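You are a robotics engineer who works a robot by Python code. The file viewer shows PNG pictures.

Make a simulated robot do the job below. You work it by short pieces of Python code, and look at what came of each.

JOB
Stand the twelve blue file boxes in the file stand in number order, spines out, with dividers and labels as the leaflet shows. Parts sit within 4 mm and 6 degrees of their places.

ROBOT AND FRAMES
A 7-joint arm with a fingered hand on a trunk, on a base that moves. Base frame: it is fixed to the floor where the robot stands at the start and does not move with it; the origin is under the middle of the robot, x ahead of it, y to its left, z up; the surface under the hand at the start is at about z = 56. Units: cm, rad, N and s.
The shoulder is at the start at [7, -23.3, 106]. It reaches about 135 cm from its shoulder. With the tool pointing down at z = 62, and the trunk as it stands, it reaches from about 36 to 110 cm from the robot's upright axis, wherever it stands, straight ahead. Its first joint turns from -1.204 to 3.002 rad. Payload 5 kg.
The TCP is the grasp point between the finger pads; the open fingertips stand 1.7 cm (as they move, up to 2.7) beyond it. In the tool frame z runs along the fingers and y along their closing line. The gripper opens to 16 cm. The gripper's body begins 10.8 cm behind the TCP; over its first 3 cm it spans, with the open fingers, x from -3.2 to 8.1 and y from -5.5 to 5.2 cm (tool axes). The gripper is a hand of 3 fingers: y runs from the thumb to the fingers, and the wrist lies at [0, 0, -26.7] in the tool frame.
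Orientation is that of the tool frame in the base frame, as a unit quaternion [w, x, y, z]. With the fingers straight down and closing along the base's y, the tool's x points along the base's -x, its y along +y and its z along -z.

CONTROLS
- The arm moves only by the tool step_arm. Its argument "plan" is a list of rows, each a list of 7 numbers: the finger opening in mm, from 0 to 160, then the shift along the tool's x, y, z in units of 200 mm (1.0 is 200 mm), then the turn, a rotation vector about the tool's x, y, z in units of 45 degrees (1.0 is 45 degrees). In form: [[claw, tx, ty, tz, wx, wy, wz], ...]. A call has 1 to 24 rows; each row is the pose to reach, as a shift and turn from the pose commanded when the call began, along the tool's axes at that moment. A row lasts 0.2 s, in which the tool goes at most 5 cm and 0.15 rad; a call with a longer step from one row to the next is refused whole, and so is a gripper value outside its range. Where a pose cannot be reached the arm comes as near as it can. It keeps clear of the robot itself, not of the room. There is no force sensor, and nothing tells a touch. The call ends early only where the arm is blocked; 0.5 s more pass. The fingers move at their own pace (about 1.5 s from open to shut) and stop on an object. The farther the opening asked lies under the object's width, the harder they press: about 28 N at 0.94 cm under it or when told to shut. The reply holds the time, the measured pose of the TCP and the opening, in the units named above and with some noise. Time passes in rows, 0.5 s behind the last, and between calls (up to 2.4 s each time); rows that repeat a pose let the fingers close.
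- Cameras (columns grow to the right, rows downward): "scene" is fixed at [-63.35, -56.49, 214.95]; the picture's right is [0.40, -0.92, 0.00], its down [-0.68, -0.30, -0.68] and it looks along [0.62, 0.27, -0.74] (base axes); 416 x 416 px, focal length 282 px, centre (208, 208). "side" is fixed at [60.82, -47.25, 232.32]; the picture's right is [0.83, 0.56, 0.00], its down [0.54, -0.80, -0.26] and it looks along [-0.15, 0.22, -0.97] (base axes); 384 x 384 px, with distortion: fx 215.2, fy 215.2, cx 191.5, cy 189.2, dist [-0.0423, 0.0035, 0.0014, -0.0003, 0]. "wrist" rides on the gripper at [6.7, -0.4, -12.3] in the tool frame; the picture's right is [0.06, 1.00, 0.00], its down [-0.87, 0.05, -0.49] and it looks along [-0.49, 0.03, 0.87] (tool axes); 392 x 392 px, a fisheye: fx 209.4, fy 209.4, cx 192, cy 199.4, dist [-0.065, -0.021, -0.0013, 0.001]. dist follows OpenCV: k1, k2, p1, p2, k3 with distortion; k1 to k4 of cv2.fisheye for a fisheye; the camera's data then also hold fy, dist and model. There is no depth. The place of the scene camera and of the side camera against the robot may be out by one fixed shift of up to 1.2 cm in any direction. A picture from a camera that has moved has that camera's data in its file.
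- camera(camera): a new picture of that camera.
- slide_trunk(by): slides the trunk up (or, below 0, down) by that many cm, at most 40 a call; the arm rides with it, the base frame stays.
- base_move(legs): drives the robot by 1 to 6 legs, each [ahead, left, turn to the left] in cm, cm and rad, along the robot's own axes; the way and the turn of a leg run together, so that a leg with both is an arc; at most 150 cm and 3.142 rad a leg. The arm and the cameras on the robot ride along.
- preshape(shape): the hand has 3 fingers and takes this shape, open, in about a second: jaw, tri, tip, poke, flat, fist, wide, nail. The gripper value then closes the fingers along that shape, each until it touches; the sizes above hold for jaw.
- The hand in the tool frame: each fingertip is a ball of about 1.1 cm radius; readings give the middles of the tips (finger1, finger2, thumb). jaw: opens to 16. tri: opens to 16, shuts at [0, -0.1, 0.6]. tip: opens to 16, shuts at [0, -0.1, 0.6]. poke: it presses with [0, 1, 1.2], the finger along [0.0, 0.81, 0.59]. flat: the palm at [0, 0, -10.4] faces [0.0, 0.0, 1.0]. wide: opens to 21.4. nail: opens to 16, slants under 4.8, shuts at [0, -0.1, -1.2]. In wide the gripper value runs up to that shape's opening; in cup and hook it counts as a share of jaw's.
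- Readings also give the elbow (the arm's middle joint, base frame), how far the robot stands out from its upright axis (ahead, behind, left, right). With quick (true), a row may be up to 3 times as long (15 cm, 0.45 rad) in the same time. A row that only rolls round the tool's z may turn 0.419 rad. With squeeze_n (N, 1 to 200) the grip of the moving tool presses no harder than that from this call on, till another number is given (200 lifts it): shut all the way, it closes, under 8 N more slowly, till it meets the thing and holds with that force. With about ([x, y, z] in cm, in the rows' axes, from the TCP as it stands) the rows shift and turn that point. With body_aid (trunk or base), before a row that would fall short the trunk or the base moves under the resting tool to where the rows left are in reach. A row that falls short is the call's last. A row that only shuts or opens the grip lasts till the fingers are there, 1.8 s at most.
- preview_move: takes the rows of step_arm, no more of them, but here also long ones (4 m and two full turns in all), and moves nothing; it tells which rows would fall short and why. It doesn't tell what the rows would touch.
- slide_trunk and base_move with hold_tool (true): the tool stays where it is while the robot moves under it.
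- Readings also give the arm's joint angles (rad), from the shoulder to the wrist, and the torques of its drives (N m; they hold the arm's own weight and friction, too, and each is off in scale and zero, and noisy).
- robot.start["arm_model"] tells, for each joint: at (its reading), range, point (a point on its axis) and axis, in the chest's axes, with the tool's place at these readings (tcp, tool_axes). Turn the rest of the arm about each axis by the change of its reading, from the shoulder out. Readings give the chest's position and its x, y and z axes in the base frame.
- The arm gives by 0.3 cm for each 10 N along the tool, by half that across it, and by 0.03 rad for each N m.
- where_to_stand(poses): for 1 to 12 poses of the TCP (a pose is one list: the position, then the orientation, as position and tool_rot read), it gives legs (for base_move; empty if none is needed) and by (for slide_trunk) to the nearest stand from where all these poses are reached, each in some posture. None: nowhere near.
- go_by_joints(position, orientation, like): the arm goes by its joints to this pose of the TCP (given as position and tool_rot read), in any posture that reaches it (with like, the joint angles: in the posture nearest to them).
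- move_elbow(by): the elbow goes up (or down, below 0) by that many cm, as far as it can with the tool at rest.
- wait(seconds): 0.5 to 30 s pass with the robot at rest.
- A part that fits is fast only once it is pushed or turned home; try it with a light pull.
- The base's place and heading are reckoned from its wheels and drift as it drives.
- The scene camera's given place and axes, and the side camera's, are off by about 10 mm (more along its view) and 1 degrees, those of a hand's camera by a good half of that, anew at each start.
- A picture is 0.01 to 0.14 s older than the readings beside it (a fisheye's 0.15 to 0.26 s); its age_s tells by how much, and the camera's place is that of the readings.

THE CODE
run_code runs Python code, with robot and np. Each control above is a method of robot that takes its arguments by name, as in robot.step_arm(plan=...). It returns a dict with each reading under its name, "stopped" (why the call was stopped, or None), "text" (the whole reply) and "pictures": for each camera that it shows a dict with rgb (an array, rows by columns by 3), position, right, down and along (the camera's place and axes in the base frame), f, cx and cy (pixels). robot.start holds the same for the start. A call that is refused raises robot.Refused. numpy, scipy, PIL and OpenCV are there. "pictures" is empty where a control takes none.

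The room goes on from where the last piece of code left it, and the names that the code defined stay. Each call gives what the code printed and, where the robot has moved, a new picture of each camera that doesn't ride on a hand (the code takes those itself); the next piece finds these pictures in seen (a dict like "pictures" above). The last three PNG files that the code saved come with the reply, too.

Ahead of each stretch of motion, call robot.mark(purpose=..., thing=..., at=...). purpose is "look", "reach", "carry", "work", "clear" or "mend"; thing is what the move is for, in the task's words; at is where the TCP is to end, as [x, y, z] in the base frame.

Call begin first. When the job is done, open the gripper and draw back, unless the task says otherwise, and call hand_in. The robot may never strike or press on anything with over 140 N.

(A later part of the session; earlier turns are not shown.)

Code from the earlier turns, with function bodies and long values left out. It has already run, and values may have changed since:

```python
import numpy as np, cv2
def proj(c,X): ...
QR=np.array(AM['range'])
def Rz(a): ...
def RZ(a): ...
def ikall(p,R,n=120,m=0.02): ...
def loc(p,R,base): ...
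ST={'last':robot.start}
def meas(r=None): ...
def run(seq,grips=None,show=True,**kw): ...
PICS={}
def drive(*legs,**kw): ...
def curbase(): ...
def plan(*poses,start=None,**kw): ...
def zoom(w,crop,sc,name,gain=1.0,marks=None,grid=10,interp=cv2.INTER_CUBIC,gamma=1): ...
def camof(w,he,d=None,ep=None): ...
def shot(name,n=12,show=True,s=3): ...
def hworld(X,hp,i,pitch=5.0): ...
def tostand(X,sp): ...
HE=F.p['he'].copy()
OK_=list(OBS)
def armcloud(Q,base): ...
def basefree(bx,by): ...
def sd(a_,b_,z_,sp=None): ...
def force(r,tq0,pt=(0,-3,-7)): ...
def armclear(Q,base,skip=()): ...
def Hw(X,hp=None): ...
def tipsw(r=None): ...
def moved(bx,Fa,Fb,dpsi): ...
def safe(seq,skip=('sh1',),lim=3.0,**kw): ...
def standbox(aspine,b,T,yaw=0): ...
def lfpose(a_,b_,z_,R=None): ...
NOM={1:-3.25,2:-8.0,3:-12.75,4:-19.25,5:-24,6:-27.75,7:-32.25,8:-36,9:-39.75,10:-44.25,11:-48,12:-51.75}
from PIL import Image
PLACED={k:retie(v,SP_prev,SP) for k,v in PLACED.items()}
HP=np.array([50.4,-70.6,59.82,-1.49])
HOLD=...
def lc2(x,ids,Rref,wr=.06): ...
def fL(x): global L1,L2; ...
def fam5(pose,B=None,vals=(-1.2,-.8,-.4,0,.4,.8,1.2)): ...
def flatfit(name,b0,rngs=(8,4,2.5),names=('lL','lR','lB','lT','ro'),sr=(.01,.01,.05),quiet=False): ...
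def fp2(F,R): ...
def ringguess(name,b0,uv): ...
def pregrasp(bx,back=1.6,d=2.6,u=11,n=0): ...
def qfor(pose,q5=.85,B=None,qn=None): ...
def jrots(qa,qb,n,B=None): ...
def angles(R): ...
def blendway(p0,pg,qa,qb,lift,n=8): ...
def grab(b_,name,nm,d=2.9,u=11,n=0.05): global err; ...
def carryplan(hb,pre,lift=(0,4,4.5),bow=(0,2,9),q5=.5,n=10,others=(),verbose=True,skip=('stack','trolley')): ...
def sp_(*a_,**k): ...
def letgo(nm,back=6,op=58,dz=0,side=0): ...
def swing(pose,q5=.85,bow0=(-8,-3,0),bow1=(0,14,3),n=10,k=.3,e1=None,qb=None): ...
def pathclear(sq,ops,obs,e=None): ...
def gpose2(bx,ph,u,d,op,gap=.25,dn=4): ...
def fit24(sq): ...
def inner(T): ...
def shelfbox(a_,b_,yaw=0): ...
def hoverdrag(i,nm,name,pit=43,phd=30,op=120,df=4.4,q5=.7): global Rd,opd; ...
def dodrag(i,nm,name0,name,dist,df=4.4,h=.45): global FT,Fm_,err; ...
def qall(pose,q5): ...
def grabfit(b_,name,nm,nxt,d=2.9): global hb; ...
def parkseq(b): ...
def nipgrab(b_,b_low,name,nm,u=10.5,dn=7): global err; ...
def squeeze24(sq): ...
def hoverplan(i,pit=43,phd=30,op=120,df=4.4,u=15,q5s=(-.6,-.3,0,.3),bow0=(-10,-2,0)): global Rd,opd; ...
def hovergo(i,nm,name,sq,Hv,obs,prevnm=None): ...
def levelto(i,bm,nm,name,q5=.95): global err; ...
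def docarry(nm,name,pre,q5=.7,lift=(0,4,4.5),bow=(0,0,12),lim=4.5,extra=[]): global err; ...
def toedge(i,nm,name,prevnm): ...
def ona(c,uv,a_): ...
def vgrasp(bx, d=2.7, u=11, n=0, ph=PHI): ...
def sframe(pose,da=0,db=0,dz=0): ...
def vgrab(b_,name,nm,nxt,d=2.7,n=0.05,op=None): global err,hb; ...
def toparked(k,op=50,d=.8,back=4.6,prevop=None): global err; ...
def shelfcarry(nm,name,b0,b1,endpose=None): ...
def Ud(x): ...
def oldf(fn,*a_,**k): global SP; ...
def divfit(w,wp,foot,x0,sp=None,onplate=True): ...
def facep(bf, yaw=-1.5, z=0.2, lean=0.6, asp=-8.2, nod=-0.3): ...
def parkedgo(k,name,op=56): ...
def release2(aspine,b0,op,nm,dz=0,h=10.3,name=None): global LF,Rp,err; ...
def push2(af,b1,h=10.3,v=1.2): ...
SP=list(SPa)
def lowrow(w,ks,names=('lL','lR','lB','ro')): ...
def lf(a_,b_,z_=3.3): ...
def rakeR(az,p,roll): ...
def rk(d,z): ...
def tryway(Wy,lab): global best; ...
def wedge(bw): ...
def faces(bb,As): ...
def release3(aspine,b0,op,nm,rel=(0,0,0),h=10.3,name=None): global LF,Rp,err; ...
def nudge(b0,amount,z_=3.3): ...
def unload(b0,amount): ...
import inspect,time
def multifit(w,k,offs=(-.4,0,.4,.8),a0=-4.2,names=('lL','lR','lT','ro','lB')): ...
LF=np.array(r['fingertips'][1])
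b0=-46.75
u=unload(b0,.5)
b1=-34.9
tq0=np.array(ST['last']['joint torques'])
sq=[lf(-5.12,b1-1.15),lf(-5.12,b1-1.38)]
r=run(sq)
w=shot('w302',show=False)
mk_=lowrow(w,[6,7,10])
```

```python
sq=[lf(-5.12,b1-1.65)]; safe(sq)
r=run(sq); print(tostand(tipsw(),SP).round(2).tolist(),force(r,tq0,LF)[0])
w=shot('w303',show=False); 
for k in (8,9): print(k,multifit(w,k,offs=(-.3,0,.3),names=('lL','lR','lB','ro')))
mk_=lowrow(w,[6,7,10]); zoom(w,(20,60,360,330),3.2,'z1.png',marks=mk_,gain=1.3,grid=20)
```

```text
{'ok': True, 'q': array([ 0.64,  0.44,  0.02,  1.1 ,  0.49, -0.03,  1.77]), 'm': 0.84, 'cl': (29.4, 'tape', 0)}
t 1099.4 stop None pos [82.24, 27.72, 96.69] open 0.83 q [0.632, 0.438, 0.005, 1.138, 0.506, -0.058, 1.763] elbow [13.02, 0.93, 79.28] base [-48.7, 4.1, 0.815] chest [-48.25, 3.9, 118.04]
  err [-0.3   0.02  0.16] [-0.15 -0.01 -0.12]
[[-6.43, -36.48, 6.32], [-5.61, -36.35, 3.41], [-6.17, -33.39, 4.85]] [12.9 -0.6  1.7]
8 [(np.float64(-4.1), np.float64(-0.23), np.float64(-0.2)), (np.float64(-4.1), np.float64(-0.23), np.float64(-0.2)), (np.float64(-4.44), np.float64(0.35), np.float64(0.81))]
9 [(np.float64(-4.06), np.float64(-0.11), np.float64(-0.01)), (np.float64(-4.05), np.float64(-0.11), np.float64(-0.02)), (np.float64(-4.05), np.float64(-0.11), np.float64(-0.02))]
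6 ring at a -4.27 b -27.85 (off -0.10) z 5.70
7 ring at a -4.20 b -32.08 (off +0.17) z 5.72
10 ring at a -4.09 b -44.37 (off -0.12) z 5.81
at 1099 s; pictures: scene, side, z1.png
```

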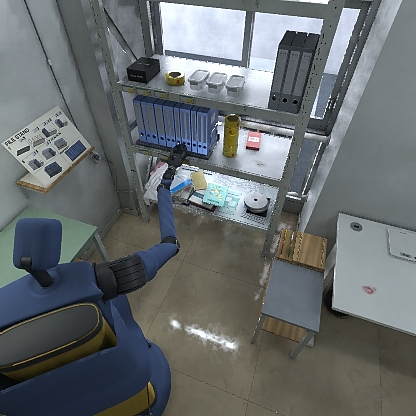

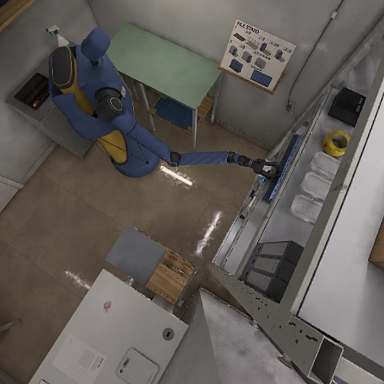

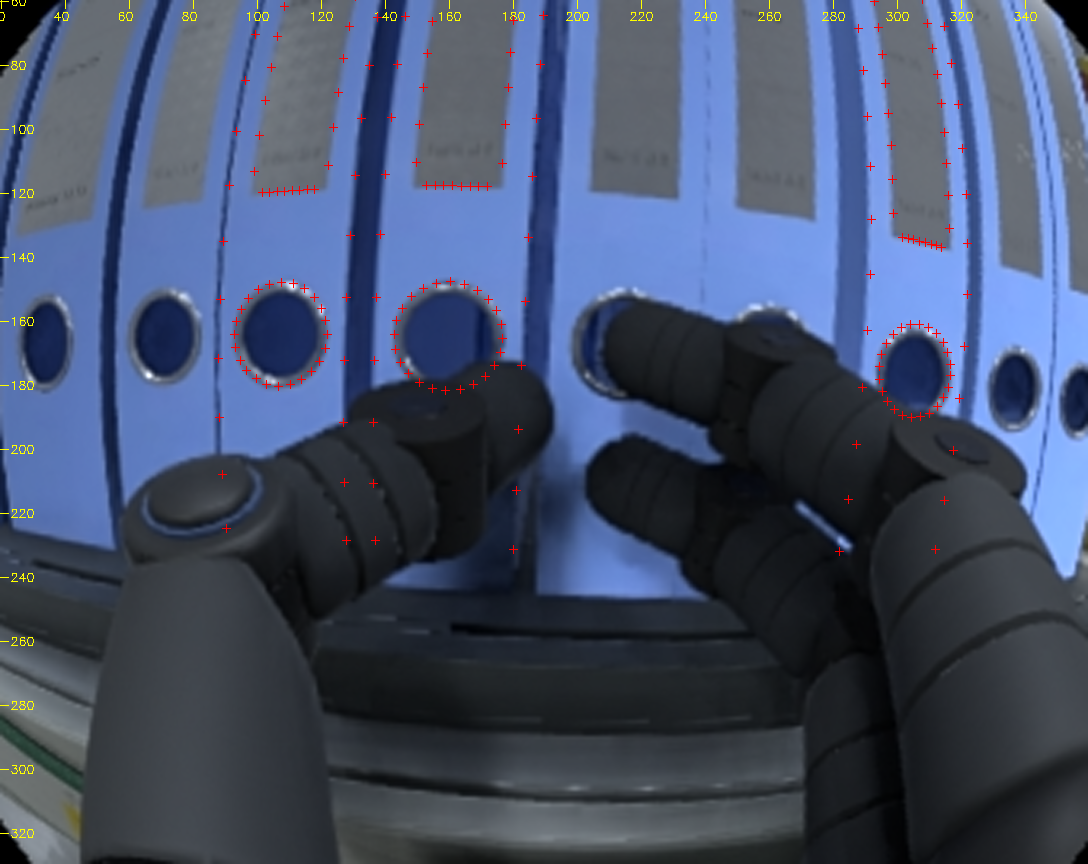

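```python
PLACED[7]=standbox(-4.2,NOM[7]+.3,3.5); PLACED[8]=standbox(-4.2,NOM[8]-.08,3.5); PLACED[9]=standbox(-4.2,NOM[9]+.04,3.5)
print(HOLD)
Lc=Hw(np.array([-8,-10,1.0])); print(Lc)
rows=[]
for nm,w in PICS.items():
    try:
        c=camof(w,HE)
    except Exception as e: continue
    p=np.array(c['position']) if isinstance(c,dict) else None
    d=np.linalg.norm(p-Lc.ravel()); uv=proj(c,Lc)[0]
    if d<45 and np.hypot(uv[0]-192,uv[1]-199)<170: rows.append((round(d,1),nm,uv.round().tolist(),(p-Lc.ravel()).round().tolist()))
for r_ in sorted(rows): print(r_)
```

```text
[(array([ 60.79, -76.88,  57.92]), array([[ 0.08,  1.  ,  0.  ],
       [-1.  ,  0.08,  0.  ],
       [ 0.  ,  0.  ,  1.  ]]), array([20.8, 25.7,  3.8])), (array([ 59.55, -61.53,  57.24]), array([[ 0.08,  1.  ,  0.  ],
       [-1.  ,  0.08,  0.  ],
       [ 0.  ,  0.  ,  1.  ]]), array([10.  , 25.7 ,  2.45])), (array([ 59.59, -59.52,  59.57]), array([[ 0.08,  1.  ,  0.  ],
       [-1.  ,  0.08,  0.  ],
       [ 0.  ,  0.  ,  1.  ]]), array([ 0.6, 19.1,  3.5])), (array([ 59.98, -64.41,  59.57]), array([[ 0.08,  1.  ,  0.  ],
       [-1.  ,  0.08,  0.  ],
       [ 0.  ,  0.  ,  1.  ]]), array([ 0.6, 19.1,  3.5])), (array([ 41.37, -73.69,  54.67]), array([[ 0.08,  1.  ,  0.  ],
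       [-1.  ,  0.08,  0.  ],
       [ 0.  ,  0.  ,  1.  ]]), array([33.3, 65.5,  2.7]))]
[ 59.72 -61.82  60.82]
(np.float64(16.4), 'w10', [259.0, 351.0], [6.0, 4.0, 15.0])
(np.float64(16.4), 'w12', [258.0, 353.0], [6.0, 4.0, 15.0])
(np.float64(16.4), 'w14', [262.0, 353.0], [6.0, 4.0, 15.0])
(np.float64(16.4), 'w15', [261.0, 353.0], [6.0, 4.0, 15.0])
(np.float64(16.6), 'w13', [260.0, 351.0], [6.0, 4.0, 15.0])
(np.float64(19.1), 'w17', [249.0, 316.0], [6.0, 8.0, 16.0])
(np.float64(22.2), 'w9', [249.0, 312.0], [5.0, 5.0, 21.0])
(np.float64(22.5), 'w24', [224.0, 330.0], [4.0, 9.0, 20.0])
(np.float64(22.5), 'w25', [224.0, 330.0], [4.0, 9.0, 20.0])
(np.float64(22.5), 'w67', [220.0, 272.0], [5.0, -16.0, 14.0])
(np.float64(22.6), 'w68', [196.0, 292.0], [3.0, -18.0, 13.0])
(np.float64(23.4), 'w69', [175.0, 299.0], [1.0, -20.0, 13.0])
(np.float64(26.3), 'w88', [111.0, 317.0], [10.0, -22.0, 10.0])
(np.float64(26.8), 'w72', [156.0, 310.0], [-0.0, -24.0, 13.0])
(np.float64(26.8), 'w87', [114.0, 310.0], [10.0, -22.0, 12.0])
(np.float64(27.2), 'w161', [239.0, 163.0], [-23.0, 13.0, 7.0])
(np.float64(27.3), 'w71', [161.0, 312.0], [-0.0, -24.0, 13.0])
(np.float64(27.5), 'w70', [179.0, 316.0], [2.0, -24.0, 13.0])
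(np.float64(27.6), 'w89', [116.0, 300.0], [10.0, -22.0, 13.0])
(np.float64(28.0), 'w162', [271.0, 184.0], [-23.0, 15.0, 3.0])
(np.float64(28.4), 'w160', [135.0, 146.0], [-23.0, 13.0, 11.0])
(np.float64(32.5), 'w93', [133.0, 285.0], [1.0, -15.0, 29.0])
(np.float64(32.7), 'w94', [133.0, 285.0], [1.0, -15.0, 29.0])
(np.float64(32.8), 'w29', [248.0, 40.0], [4.0, -10.0, 31.0])
(np.float64(32.8), 'w96', [238.0, 248.0], [-1.0, -21.0, 25.0])
(np.float64(33.5), 'w159', [127.0, 141.0], [-22.0, 11.0, 23.0])
(np.float64(33.6), 'w92', [157.0, 272.0], [2.0, -17.0, 29.0])
(np.float64(34.0), 'w27', [232.0, 44.0], [6.0, -9.0, 32.0])
(np.float64(34.2), 'w95', [232.0, 239.0], [-2.0, -21.0, 27.0])
(np.float64(34.4), 'w66', [201.0, 201.0], [1.0, -17.0, 30.0])
(np.float64(34.6), 'w86', [142.0, 232.0], [9.0, -21.0, 26.0])
(np.float64(35.7), 'w91', [161.0, 267.0], [2.0, -17.0, 31.0])
(np.float64(35.7), 'w97', [280.0, 247.0], [-1.0, -22.0, 28.0])
(np.float64(36.1), 'w73', [282.0, 249.0], [5.0, -22.0, 28.0])
(np.float64(36.4), 'w158', [79.0, 195.0], [-23.0, 21.0, 18.0])
(np.float64(38.6), 'w26', [199.0, 239.0], [3.0, -4.0, 38.0])
(np.float64(39.9), 'w90', [200.0, 219.0], [10.0, -22.0, 32.0])
(np.float64(44.3), 'w8', [188.0, 218.0], [-2.0, 23.0, 38.0])
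at 1099 s; pictures: none, as the robot has not moved
```

```python
ims=[zoom(PICS[n],(0,0,392,392),1.7,None,gain=1.3,grid=40) for n in ['w17','w9','w161','w162']]
Image.fromarray(np.vstack([np.hstack(ims[:2]),np.hstack(ims[2:])])).save('z1.png')
ims=[zoom(PICS[n],(0,0,392,392),1.7,None,gain=1.3,grid=40) for n in ['w67','w8','w160','w26']]
Image.fromarray(np.vstack([np.hstack(ims[:2]),np.hstack(ims[2:])])).save('z2.png')
zoom(PICS['w286'],(120,310,290,375),7,'z3.png',gain=2.4,grid=10)
```

```text
at 1099 s; pictures: z1.png, z2.png, z3.png
```

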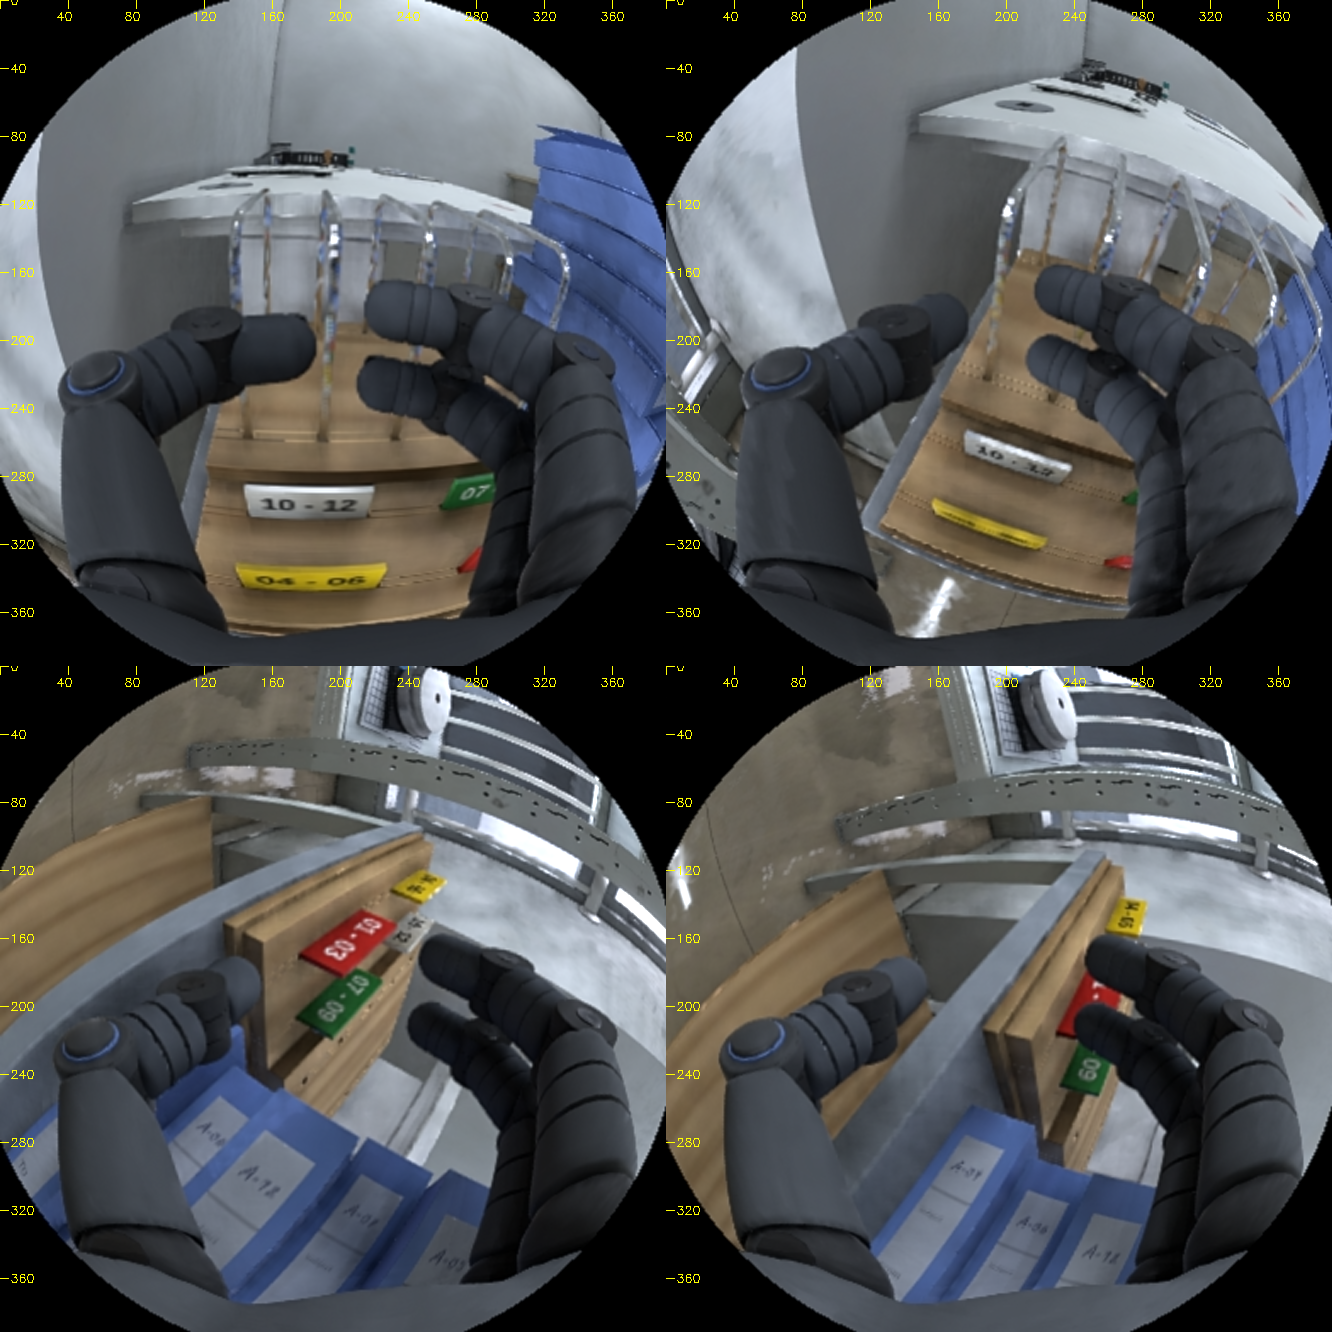

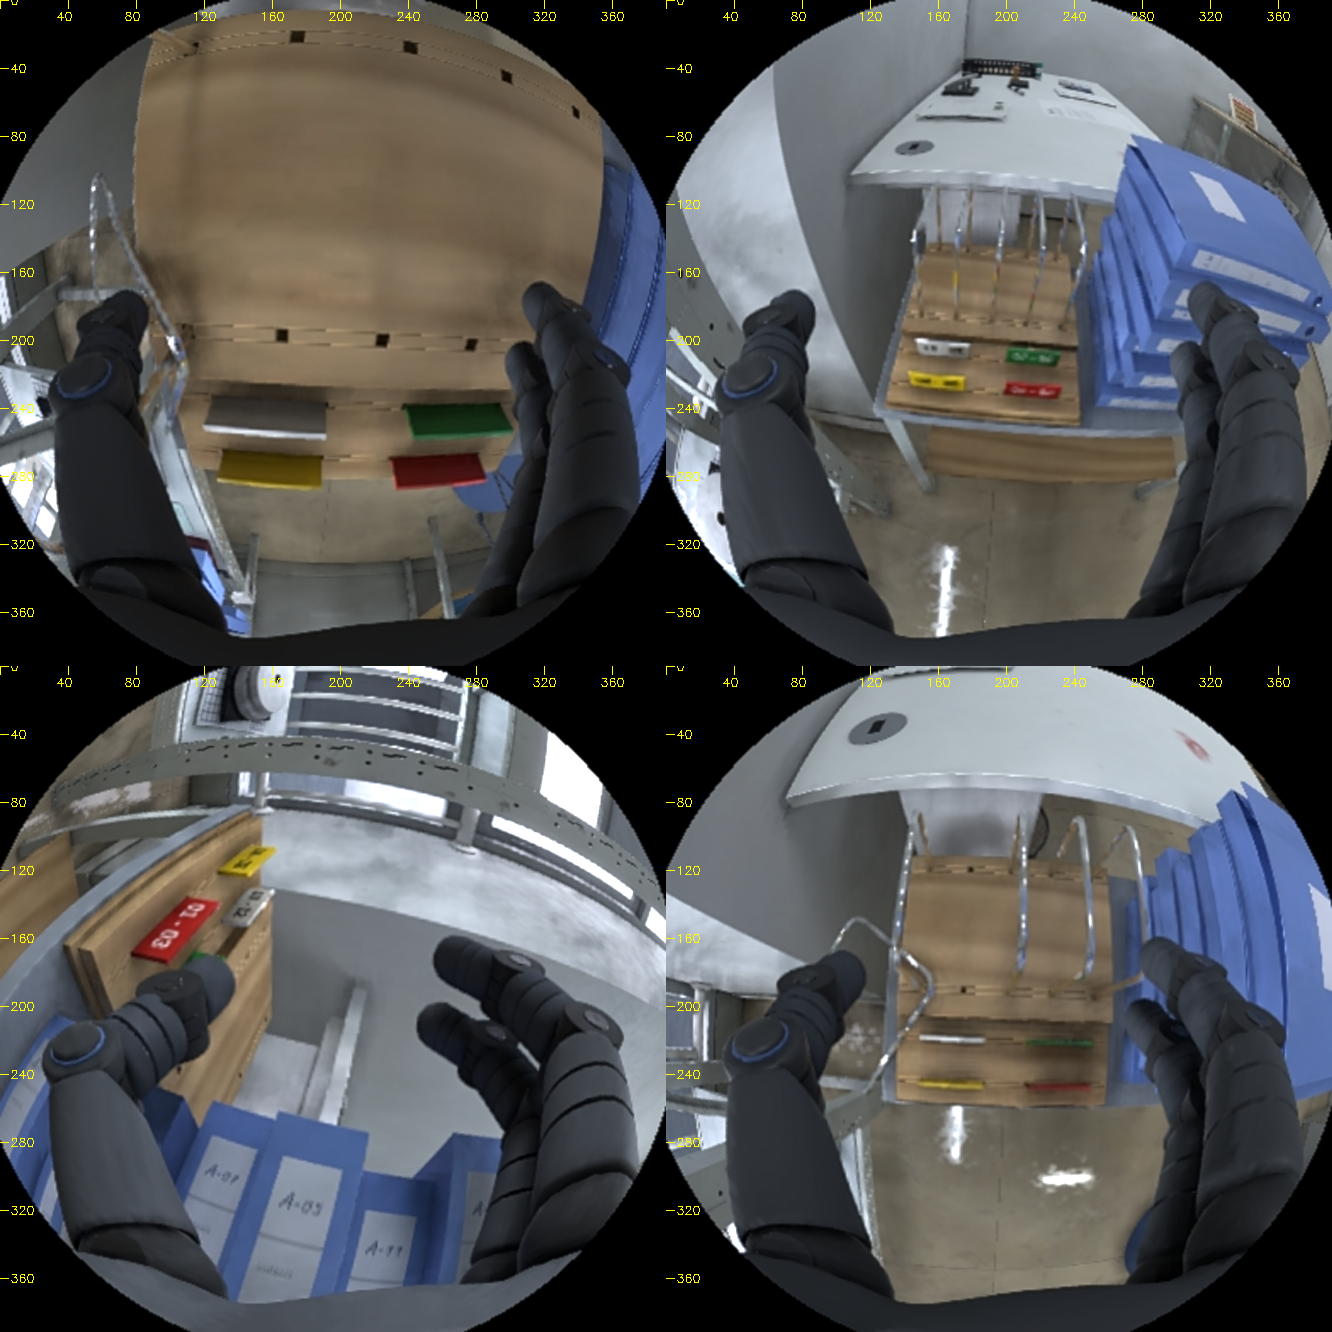

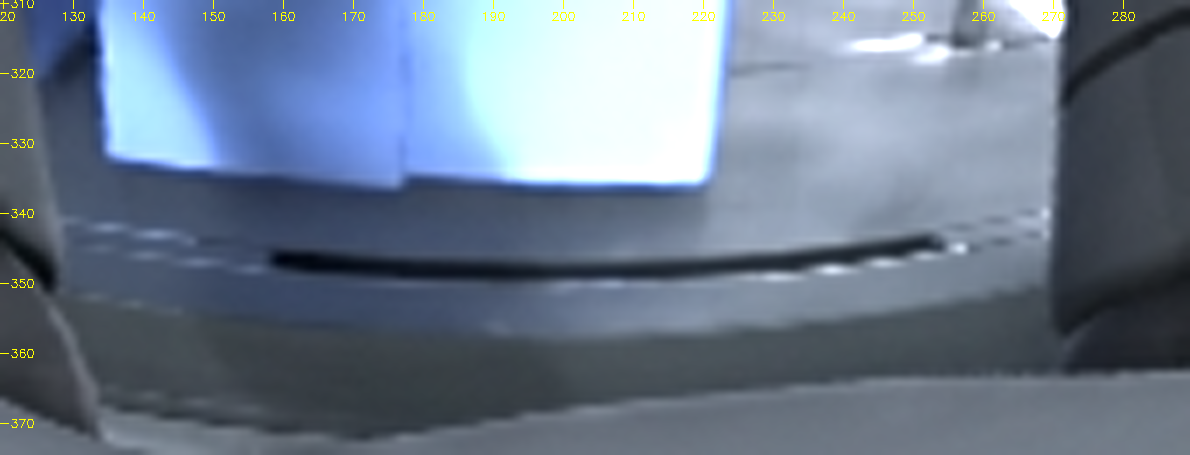

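```python
print(PICS['w286'].keys())
def rectS(w,a0,a1,b0,b1,z=0,s=80,sp=None):
    sp=SP if sp is None else sp; c=camof(w,HE)
    A,B=np.meshgrid(np.arange(a1,a0,-1/s),np.arange(b0,b1,-1/s),indexing='ij')
    X=np.c_[A.ravel(),B.ravel(),np.full(A.size,z)]@RZ(sp[3]).T+sp[:3]; uv=proj(c,X).astype(np.float32)
    return cv2.remap(np.asarray(w['rgb'],np.float32),uv[:,0].reshape(A.shape),uv[:,1].reshape(A.shape),cv2.INTER_CUBIC)
out=[]
for nm,bc in (('w286',-48),('w285',-48),('w284',-48),('w297',-48),('w298',-48),('w299',-48),('w300',-36),('w303',-36)):
    im=rectS(PICS[nm],-8.4,-4,bc+5,bc-5,s=50); out.append(np.clip(im*2.5,0,255).astype(np.uint8))
Image.fromarray(np.hstack([np.vstack(out[:4]),np.vstack(out[4:])])).save('z1.png')
```

```text
dict_keys(['position', 'right', 'down', 'along', 'f', 'cx', 'cy', 'fy', 'dist', 'model', 'age_s', 'rgb', 'epoch', 'tool', 'cmd', 'read', 'tp'])
at 1099 s; pictures: z1.png
```

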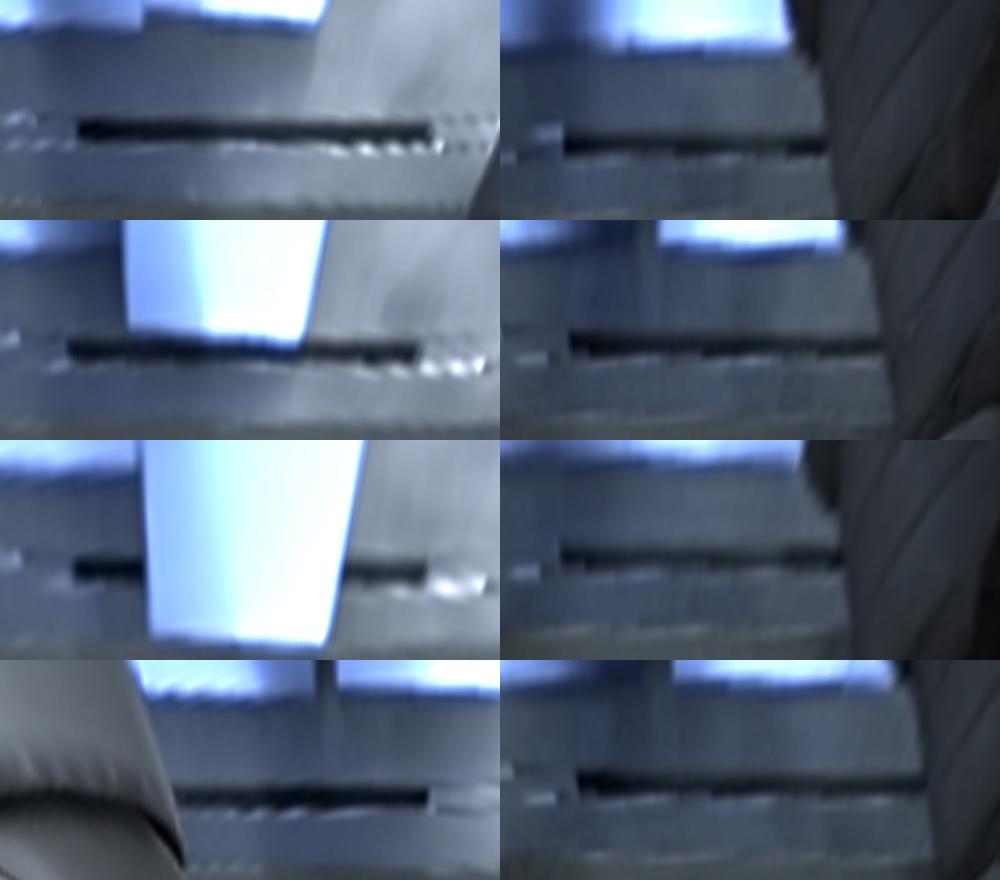

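```python
def rectH(w,x0,x1,y0,y1,z,s=50,hp=None):
    c=camof(w,HE); A,B=np.meshgrid(np.arange(x1,x0,-1/s),np.arange(y1,y0,-1/s),indexing='ij')
    X=hworld(np.c_[A.ravel(),B.ravel(),np.full(A.size,z)],HP if hp is None else hp,4); uv=proj(c,X).astype(np.float32)
    return cv2.remap(np.asarray(w['rgb'],np.float32),uv[:,0].reshape(A.shape),uv[:,1].reshape(A.shape),cv2.INTER_CUBIC)
out=[np.clip(rectH(PICS[n],-12,-3,-21,1,1.5,s=50)*1.5,0,255).astype(np.uint8) for n in ('w67','w26')]
Image.fromarray(np.vstack(out)).save('z1.png')
zoom(PICS['w67'],(110,220,200,295),12,'z2.png',gain=1.5)
zoom(PICS['w12'],(120,270,260,380),8,'z3.png',gain=1.3)
for n in ['w12','w17','w67','w9']: print(n,PICS[n]['read'].get('fingertips'),PICS[n]['read'].get('opening'))
print([k for k in PICS['w17']['read']])
import collections
shapes=collections.OrderedDict()
for n,w in PICS.items():
    ft=w.get('read',{}).get('fingertips')
    if ft is not None and (abs(abs(ft[0][0])-1.5)>.25 or abs(abs(ft[1][0])-1.5)>.25): print(n,ft)
```

```text
w12 [[1.48, 1.76, 0.62], [-1.44, 1.81, 0.61], [-0.05, -1.97, 0.49]] 1.58
w17 [[1.52, 1.55, -1.27], [-1.52, 1.72, -1.21], [0.01, -1.76, -1.43]] 1.44
w67 [[1.56, 9.08, 0.7], [-1.56, 9.08, 0.58], [0.06, -9.23, 0.51]] 15.98
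w9 [[1.48, 2.13, 0.59], [-1.54, 2.08, 0.6], [-0.01, -2.4, 0.43]] 2.71
['stopped', 'time_s', 'position', 'tool_rot', 'opening', 'shape', 'fingertips', 'joint angles', 'joint torques', 'elbow', "joints allow a turn about the tool's z of", 'trunk travel left (down, up)', 'robot x, y, heading', 'stands out', 'chest position', 'chest axes']
at 1099 s; pictures: z1.png, z2.png, z3.png
```

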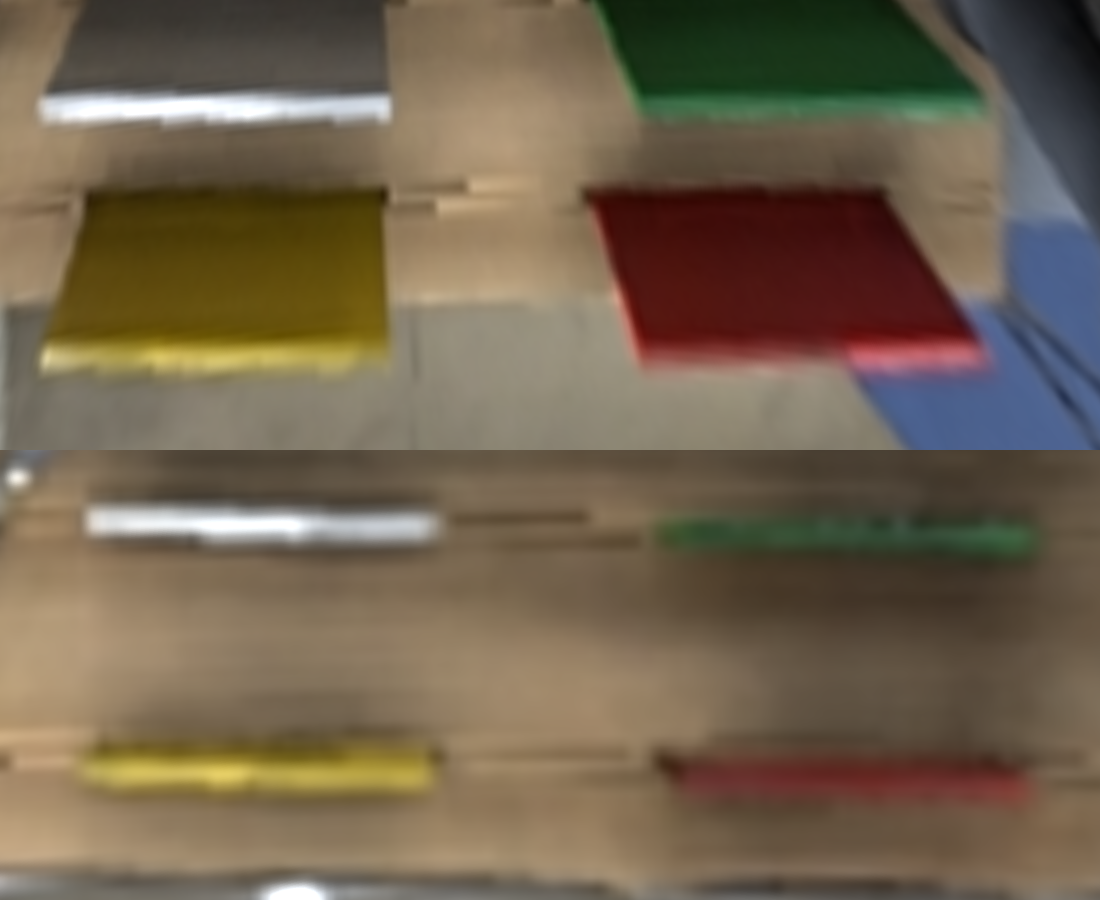

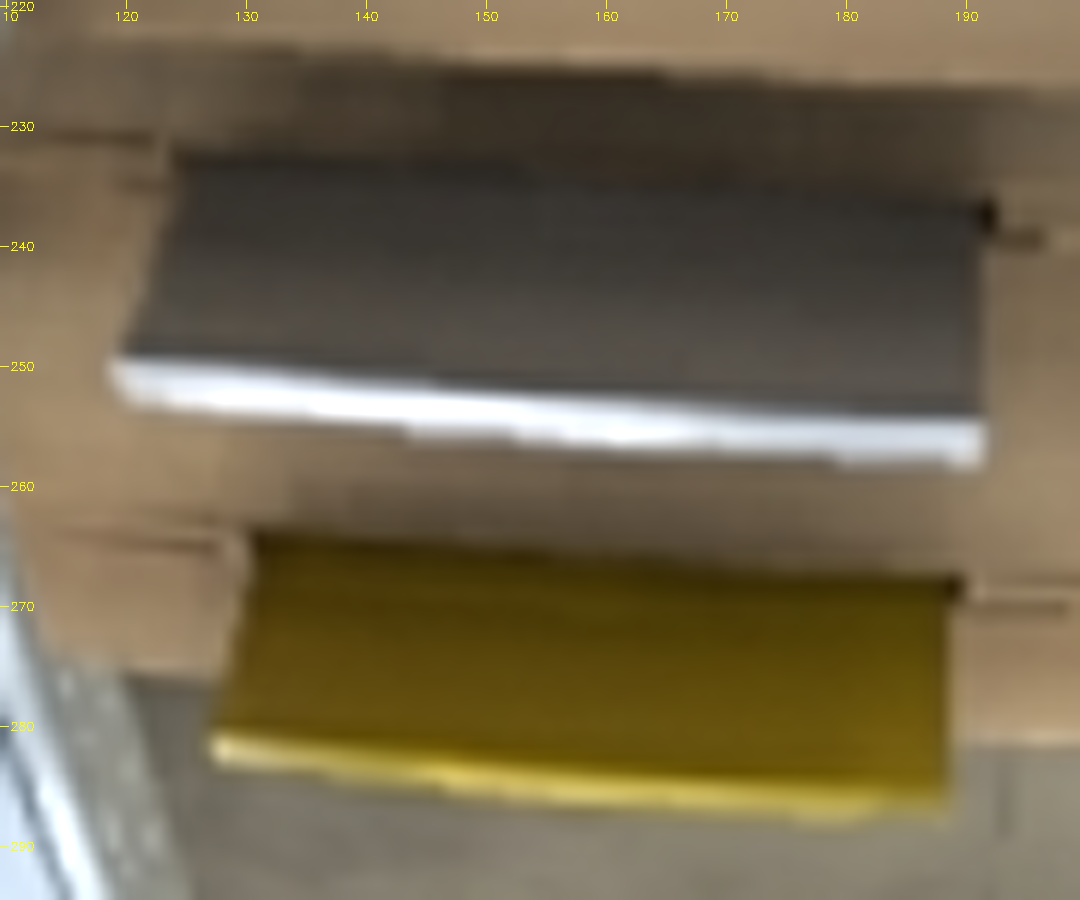

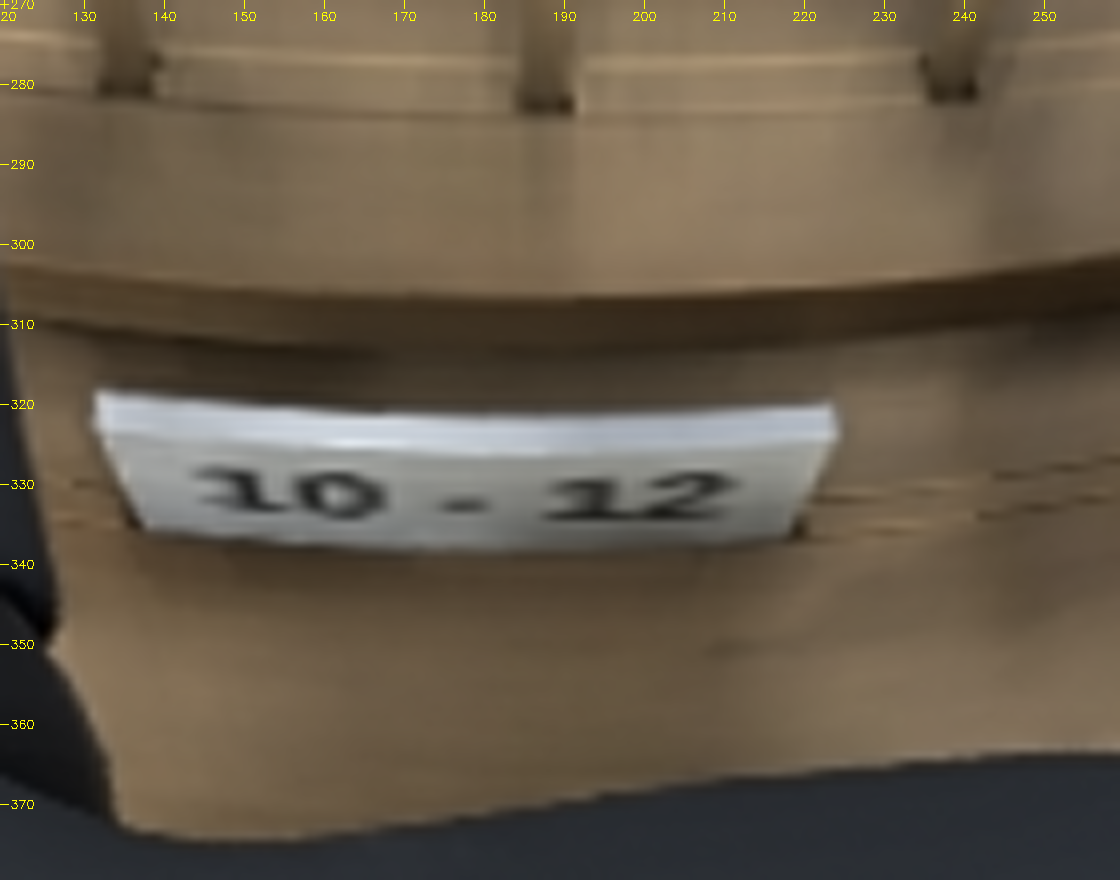

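```python
YT,YF=4.62,4.55   # thumb / finger tip distance from the middle at a 7 cm grip
SL=np.arctan2(1.5,YT+YF); MID=np.array([-.75,(YF-YT)/2,.58])
def labR(az,tau,mode='V'):
    fw=np.array([np.cos(az),np.sin(az),0]); up=np.array([0,0,1.]); t=np.radians(tau)
    if mode=='V': z=np.sin(t)*fw-np.cos(t)*up; x=-np.cos(t)*fw-np.sin(t)*up
    else: z=np.cos(t)*fw-np.sin(t)*up; x=np.sin(t)*fw+np.cos(t)*up
    R=np.c_[x,np.cross(z,x),z]; return R@Rz(-SL)
def labpose(P,az,tau,mode='V'):
    R=labR(az,tau,mode); return (np.array(P)-R@MID,R)
p_,R_=labpose([0,0,0],0,15); print((R_@np.array([[0,-YT,.55],[-1.5,YF,.6],[1.5,YF,.6]]).T).T+p_)
LH={'red':(-10.3,-15.75),'yellow':(-10.3,-4.1),'green':(-5.45,-15.75),'white':(-5.4,-4.1)}; LS={'red':-8,'yellow':-23,'green':-36,'white':-48}
B=curbase(); print(B)
def summ(pose,B,skip=()):
    Q=ikall(*loc(*pose,B),n=60,m=.05)
    if not len(Q): return 'none'
    c_,k=armclear(Q,B,skip); mg=np.minimum(Q-QR[:,0],QR[:,1]-Q).min(1); o=[]
    for j in np.argsort(Q[:,2])[::max(1,len(Q)//7)]:
        o.append('   %s m%.2f cl%.1f %s E%s'%(Q[j].round(2).tolist(),mg[j],c_[j],OK_[k[j]],armcloud(Q[j][None],B)[0][0,3].round().tolist()))
    return '\n'+'\n'.join(o)
for mode,tau in (('V',15),('H',12)):
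    for nm in ('red','white'):
        print(mode,tau,nm,'holder',summ(labpose(Hw(np.array([*LH[nm],.85])),HP[3],tau,mode),B,('stack',)))
        print(mode,tau,nm,'slot',summ(labpose(sd(-6.4,LS[nm],2.2,SP),SP[3],tau,mode),B,('sh1',)))
```

```text
[[-0.01 -4.65  0.03]
 [ 0.01  4.65 -0.02]
 [-2.85  4.16 -0.79]]
(np.float64(-48.7), np.float64(4.1), np.float64(0.815), 118.04)
V 15 red holder 
   [-1.09, 1.92, -0.58, 1.03, -0.12, 0.56, 2.37] m0.07 cl8.1 trolley E[23.0, -31.0, 123.0]
   [-0.73, 1.66, -0.26, 0.92, -0.82, 0.35, 1.75] m0.42 cl8.1 trolley E[17.0, -41.0, 119.0]
   [0.21, 0.82, 0.96, 0.86, 1.02, -1.57, -1.59] m0.44 cl8.1 trolley E[11.0, -29.0, 84.0]
   [0.4, 0.85, 1.03, 0.72, 1.32, -1.35, -1.98] m0.15 cl8.1 trolley E[16.0, -26.0, 87.0]
   [0.07, 0.77, 1.13, 1.03, 0.02, -1.64, -0.69] m0.36 cl8.1 trolley E[6.0, -32.0, 80.0]
   [0.05, 0.89, 1.21, 0.84, -1.07, -1.56, 0.32] m0.40 cl8.1 trolley E[8.0, -36.0, 86.0]
   [1.01, 0.89, 1.76, 0.75, 1.27, -0.25, -2.58] m0.20 cl8.1 trolley E[25.0, -18.0, 100.0]
   [1.9, 1.14, 2.46, 1.03, 0.17, 0.56, 2.62] m0.11 cl8.1 trolley E[25.0, -27.0, 122.0]
V 15 red slot none
V 15 white holder none
V 15 white slot 
   [1.48, 0.7, -0.08, 0.21, -0.82, -1.39, -0.86] m0.18 cl6.8 beam E[28.0, 1.0, 118.0]
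   [1.36, 0.56, 0.09, 0.41, 0.67, -1.54, -2.25] m0.38 cl6.8 beam E[27.0, 7.0, 112.0]
   [1.3, 0.58, 0.1, 0.52, 0.47, -1.6, -2.06] m0.40 cl6.8 beam E[27.0, 6.0, 109.0]
   [1.28, 0.58, 0.11, 0.55, 0.37, -1.62, -1.97] m0.39 cl6.8 beam E[27.0, 5.0, 108.0]
   [1.33, 0.66, 0.13, 0.45, -0.62, -1.56, -1.07] m0.41 cl6.8 beam E[28.0, 1.0, 111.0]
   [1.31, 0.65, 0.15, 0.47, -0.57, -1.58, -1.12] m0.43 cl6.8 beam E[28.0, 2.0, 111.0]
   [1.24, 0.6, 0.17, 0.6, -0.02, -1.64, -1.61] m0.37 cl6.8 beam E[27.0, 4.0, 107.0]
   [1.28, 0.64, 0.18, 0.53, -0.42, -1.61, -1.26] m0.39 cl6.8 beam E[27.0, 2.0, 109.0]
   [1.26, 0.62, 0.18, 0.57, -0.27, -1.63, -1.39] m0.38 cl6.8 beam E[27.0, 3.0, 108.0]
H 12 red holder 
   [1.07, 1.09, -2.4, 0.7, -1.32, -0.39, -0.97] m0.15 cl5.9 trolley E[24.0, -23.0, 102.0]
   [0.0, 0.98, -0.25, 0.78, 1.17, -1.51, 2.39] m0.30 cl5.9 trolley E[9.0, -35.0, 86.0]
   [0.08, 0.91, -0.14, 0.7, 1.32, -1.34, 2.17] m0.15 cl5.9 trolley E[9.0, -32.0, 84.0]
   [-0.24, 1.09, -0.02, 1.02, -0.02, -1.65, -2.77] m0.23 cl5.9 trolley E[7.0, -43.0, 92.0]
   [-0.22, 1.1, 0.0, 1.0, -0.32, -1.64, -2.51] m0.36 cl5.9 trolley E[8.0, -42.0, 92.0]
   [0.65, 0.47, 1.47, 0.89, 0.87, 0.33, 1.13] m0.60 cl5.9 trolley E[14.0, -5.0, 80.0]
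   [0.91, 0.47, 1.94, 1.01, 0.27, 0.56, 0.58] m0.62 cl5.9 trolley E[19.0, 1.0, 87.0]
   [1.09, 0.58, 2.35, 1.0, -0.32, 0.56, 0.07] m0.21 cl5.9 trolley E[24.0, -1.0, 95.0]
H 12 red slot 
   [1.7, 0.43, -2.35, 0.8, -0.57, -0.7, -2.17] m0.22 cl9.9 postL E[24.0, 17.0, 122.0]
   [1.49, 0.58, -1.74, 0.85, -0.27, -0.93, -2.86] m0.14 cl9.9 postL E[26.0, 10.0, 113.0]
   [1.2, 0.55, -1.12, 0.85, 0.22, -0.94, 2.59] m0.41 cl9.9 postL E[24.0, 9.0, 102.0]
   [1.05, 0.39, -0.64, 0.81, 0.52, -0.77, 1.98] m0.77 cl9.9 postL E[19.0, 15.0, 95.0]
   [1.13, -0.1, 0.73, 0.82, 0.47, -0.11, 0.69] m0.30 cl3.2 green E[6.0, 34.0, 97.0]
   [1.34, -0.22, 1.39, 0.86, 0.17, 0.05, 0.11] m0.18 cl9.9 postL E[3.0, 39.0, 106.0]
   [1.54, -0.2, 1.96, 0.86, -0.12, 0.06, -0.38] m0.20 cl9.9 postL E[5.0, 39.0, 115.0]
H 12 white holder none
H 12 white slot 
   [1.63, 1.21, -1.97, 1.37, -0.07, -0.82, -2.94] m0.07 cl20.6 tape E[26.0, -25.0, 118.0]
   [0.79, 1.15, -0.78, 1.37, 0.02, -0.83, 2.77] m0.23 cl20.6 tape E[23.0, -27.0, 102.0]
   [0.59, 1.01, -0.41, 1.37, 0.07, -0.82, 2.47] m0.53 cl20.6 tape E[21.0, -24.0, 95.0]
   [0.52, 0.83, -0.1, 1.36, 0.12, -0.8, 2.13] m0.88 cl20.6 tape E[18.0, -18.0, 87.0]
   [-1.0, 2.41, -0.01, 1.36, -0.17, -0.74, -1.96] m0.15 cl20.6 tape E[26.0, -5.0, 137.0]
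   [0.59, 0.47, 0.33, 1.36, 0.17, -0.74, 1.5] m0.87 cl20.6 tape E[13.0, -3.0, 79.0]
   [0.68, 0.29, 0.56, 1.36, 0.17, -0.7, 1.18] m0.70 cl20.6 tape E[11.0, 7.0, 79.0]
   [0.97, 0.03, 1.05, 1.36, 0.12, -0.64, 0.55] m0.43 cl8.5 green E[9.0, 25.0, 88.0]
   [1.18, -0.05, 1.35, 1.37, 0.07, -0.61, 0.21] m0.35 cl6.3 green E[9.0, 31.0, 98.0]
   [1.38, -0.07, 1.63, 1.37, 0.02, -0.6, -0.09] m0.34 cl13.4 green E[10.0, 34.0, 107.0]
   [1.56, -0.03, 1.89, 1.37, -0.02, -0.6, -0.37] m0.37 cl20.6 tape E[13.0, 33.0, 116.0]
   [1.73, 0.05, 2.15, 1.37, -0.07, -0.61, -0.67] m0.41 cl20.6 tape E[15.0, 30.0, 125.0]
   [1.9, 0.2, 2.44, 1.36, -0.12, -0.64, -1.02] m0.13 cl20.6 tape E[18.0, 22.0, 133.0]
at 1099 s; pictures: none, as the robot has not moved
```

```python
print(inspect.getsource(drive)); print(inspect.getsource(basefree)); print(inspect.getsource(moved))
def bestq(pose,B,skip,fam):
    Q=ikall(*loc(*pose,B),n=50,m=.05)
    if not len(Q): return -1,None
    Q=Q[fam(Q)]
    if not len(Q): return -1,None
    c_,k=armclear(Q,B,skip); mg=np.minimum(Q-QR[:,0],QR[:,1]-Q); mg[:,3]-=.35; s=np.minimum(mg.min(1),(c_-2)/8); j=s.argmax(); return s[j],Q[j]
famH=lambda Q:(Q[:,1]<1.4)&(Q[:,2]>-.9)&(Q[:,2]<1.9)&(Q[:,6]>-.3)
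PH=[labpose(Hw(np.array([*LH[nm],.85])),HP[3],10,'H') for nm in ('red','white')]; PS=[labpose(sd(-6.4,LS[nm],2.2,SP),SP[3],10,'H') for nm in ('red','white')]
res=[]
t0=time.time()
for x in (-45,-38,-31,-24):
  for y in (-10,-3,4):
    for th in (.3,.55,.815,1.05):
      for z in (98,108,118):
        Bb=(x,y,th,z); s=[bestq(p_,Bb,('stack','trolley'),famH)[0] for p_ in PH]+[bestq(p_,Bb,('sh1',),famH)[0] for p_ in PS]; res.append((round(min(s),2),Bb,np.round(s,2).tolist()))
res.sort(key=lambda r_:-r_[0]); print(time.time()-t0)
for r_ in res[:25]: print(r_,basefree(r_[1]))
print([r_ for r_ in res if r_[1][2]==.815 and r_[1][3]==118])
```

```text
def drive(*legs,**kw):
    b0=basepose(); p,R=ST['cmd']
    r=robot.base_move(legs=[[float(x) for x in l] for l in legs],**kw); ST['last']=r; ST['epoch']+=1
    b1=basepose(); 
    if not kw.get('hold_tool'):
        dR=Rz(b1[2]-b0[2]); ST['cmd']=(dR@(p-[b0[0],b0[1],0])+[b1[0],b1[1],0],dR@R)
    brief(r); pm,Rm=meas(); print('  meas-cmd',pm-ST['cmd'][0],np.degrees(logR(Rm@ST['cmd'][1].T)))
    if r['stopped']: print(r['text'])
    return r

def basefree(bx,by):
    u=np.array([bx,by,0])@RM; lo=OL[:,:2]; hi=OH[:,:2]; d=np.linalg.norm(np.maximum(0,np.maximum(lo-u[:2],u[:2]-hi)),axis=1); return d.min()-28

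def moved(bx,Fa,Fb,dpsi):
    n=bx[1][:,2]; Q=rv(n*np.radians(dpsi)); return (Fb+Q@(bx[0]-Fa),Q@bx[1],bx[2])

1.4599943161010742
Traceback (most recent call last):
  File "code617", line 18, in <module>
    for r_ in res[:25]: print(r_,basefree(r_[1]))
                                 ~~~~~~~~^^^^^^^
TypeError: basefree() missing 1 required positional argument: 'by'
at 1099 s; pictures: none, as the robot has not moved
```

```python
for r_ in res[:25]: print(r_,round(basefree(*r_[1][:2]),1))
for r_ in res:
    if r_[1][2]==.815 and r_[1][3]==118: print(r_,round(basefree(*r_[1][:2]),1))
```

```text
(np.float64(0.63), (-45, 4, 0.815, 98), [0.76, 0.63, 0.68, 0.64]) 6.4
(np.float64(0.6), (-45, -3, 1.05, 98), [0.7, 0.7, 0.69, 0.6]) 13.4
(np.float64(0.56), (-38, -3, 0.815, 118), [0.61, 0.59, 0.56, 0.56]) 13.8
(np.float64(0.55), (-45, 4, 1.05, 98), [0.77, 0.6, 0.85, 0.55]) 6.4
(np.float64(0.54), (-38, -10, 1.05, 118), [0.69, 0.63, 0.58, 0.54]) 20.8
(np.float64(0.52), (-38, -3, 0.815, 98), [0.54, 0.78, 0.67, 0.52]) 13.8
(np.float64(0.52), (-38, -3, 0.815, 108), [0.61, 0.79, 0.64, 0.52]) 13.8
(np.float64(0.51), (-45, -3, 1.05, 108), [0.78, 0.51, 0.67, 0.61]) 13.4
(np.float64(0.51), (-38, 4, 0.55, 98), [0.51, 0.66, 0.57, 0.58]) 6.8
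(np.float64(0.51), (-38, 4, 0.55, 108), [0.51, 0.67, 0.52, 0.59]) 6.8
(np.float64(0.49), (-38, -10, 1.05, 98), [0.49, 0.8, 0.69, 0.49]) 20.8
(np.float64(0.49), (-38, -10, 1.05, 108), [0.61, 0.79, 0.65, 0.49]) 20.8
(np.float64(0.49), (-38, 4, 0.815, 118), [0.69, 0.49, 0.72, 0.51]) 6.8
(np.float64(0.48), (-45, -10, 1.05, 98), [0.65, 0.77, 0.48, 0.67]) 20.4
(np.float64(0.47), (-38, -3, 1.05, 118), [0.75, 0.55, 0.78, 0.47]) 13.8
(np.float64(0.46), (-45, -3, 0.815, 98), [0.67, 0.71, 0.46, 0.7]) 13.4
(np.float64(0.46), (-38, 4, 0.815, 108), [0.68, 0.71, 0.78, 0.46]) 6.8
(np.float64(0.45), (-45, -10, 1.05, 108), [0.78, 0.6, 0.45, 0.67]) 20.4
(np.float64(0.45), (-38, 4, 0.815, 98), [0.6, 0.85, 0.8, 0.45]) 6.8
(np.float64(0.44), (-45, 4, 0.815, 108), [0.77, 0.44, 0.65, 0.64]) 6.4
(np.float64(0.44), (-38, 4, 0.55, 118), [0.54, 0.44, 0.51, 0.64]) 6.8
(np.float64(0.43), (-38, -10, 0.815, 98), [0.5, 0.71, 0.43, 0.59]) 20.8
(np.float64(0.43), (-38, -3, 1.05, 108), [0.66, 0.76, 0.81, 0.43]) 13.8
(np.float64(0.43), (-31, -10, 0.815, 108), [0.43, 0.63, 0.54, 0.44]) 21.2
(np.float64(0.43), (-31, -10, 0.815, 118), [0.43, 0.64, 0.5, 0.49]) 21.2
(np.float64(0.56), (-38, -3, 0.815, 118), [0.61, 0.59, 0.56, 0.56]) 13.8
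(np.float64(0.49), (-38, 4, 0.815, 118), [0.69, 0.49, 0.72, 0.51]) 6.8
(np.float64(0.43), (-31, -10, 0.815, 118), [0.43, 0.64, 0.5, 0.49]) 21.2
(np.float64(0.4), (-31, -3, 0.815, 118), [0.52, 0.72, 0.48, 0.4]) 14.2
(np.float64(0.35), (-24, -10, 0.815, 118), [0.36, 0.54, 0.36, 0.35]) 21.6
(np.float64(0.34), (-31, 4, 0.815, 118), [0.61, 0.73, 0.5, 0.34]) 7.2
(np.float64(0.3), (-38, -10, 0.815, 118), [0.52, 0.65, 0.3, 0.65]) 20.8
(np.float64(0.26), (-24, -3, 0.815, 118), [0.42, 0.63, 0.38, 0.26]) 14.6
(np.float64(0.25), (-45, -3, 0.815, 118), [0.7, 0.25, 0.32, 0.75]) 13.4
(np.float64(0.19), (-24, 4, 0.815, 118), [0.52, 0.71, 0.42, 0.19]) 7.6
(np.float64(0.03), (-45, 4, 0.815, 118), [0.72, 0.03, 0.56, 0.69]) 6.4
(np.float64(0.02), (-45, -10, 0.815, 118), [0.62, 0.34, 0.02, 0.83]) 20.4
at 1099 s; pictures: none, as the robot has not moved
```

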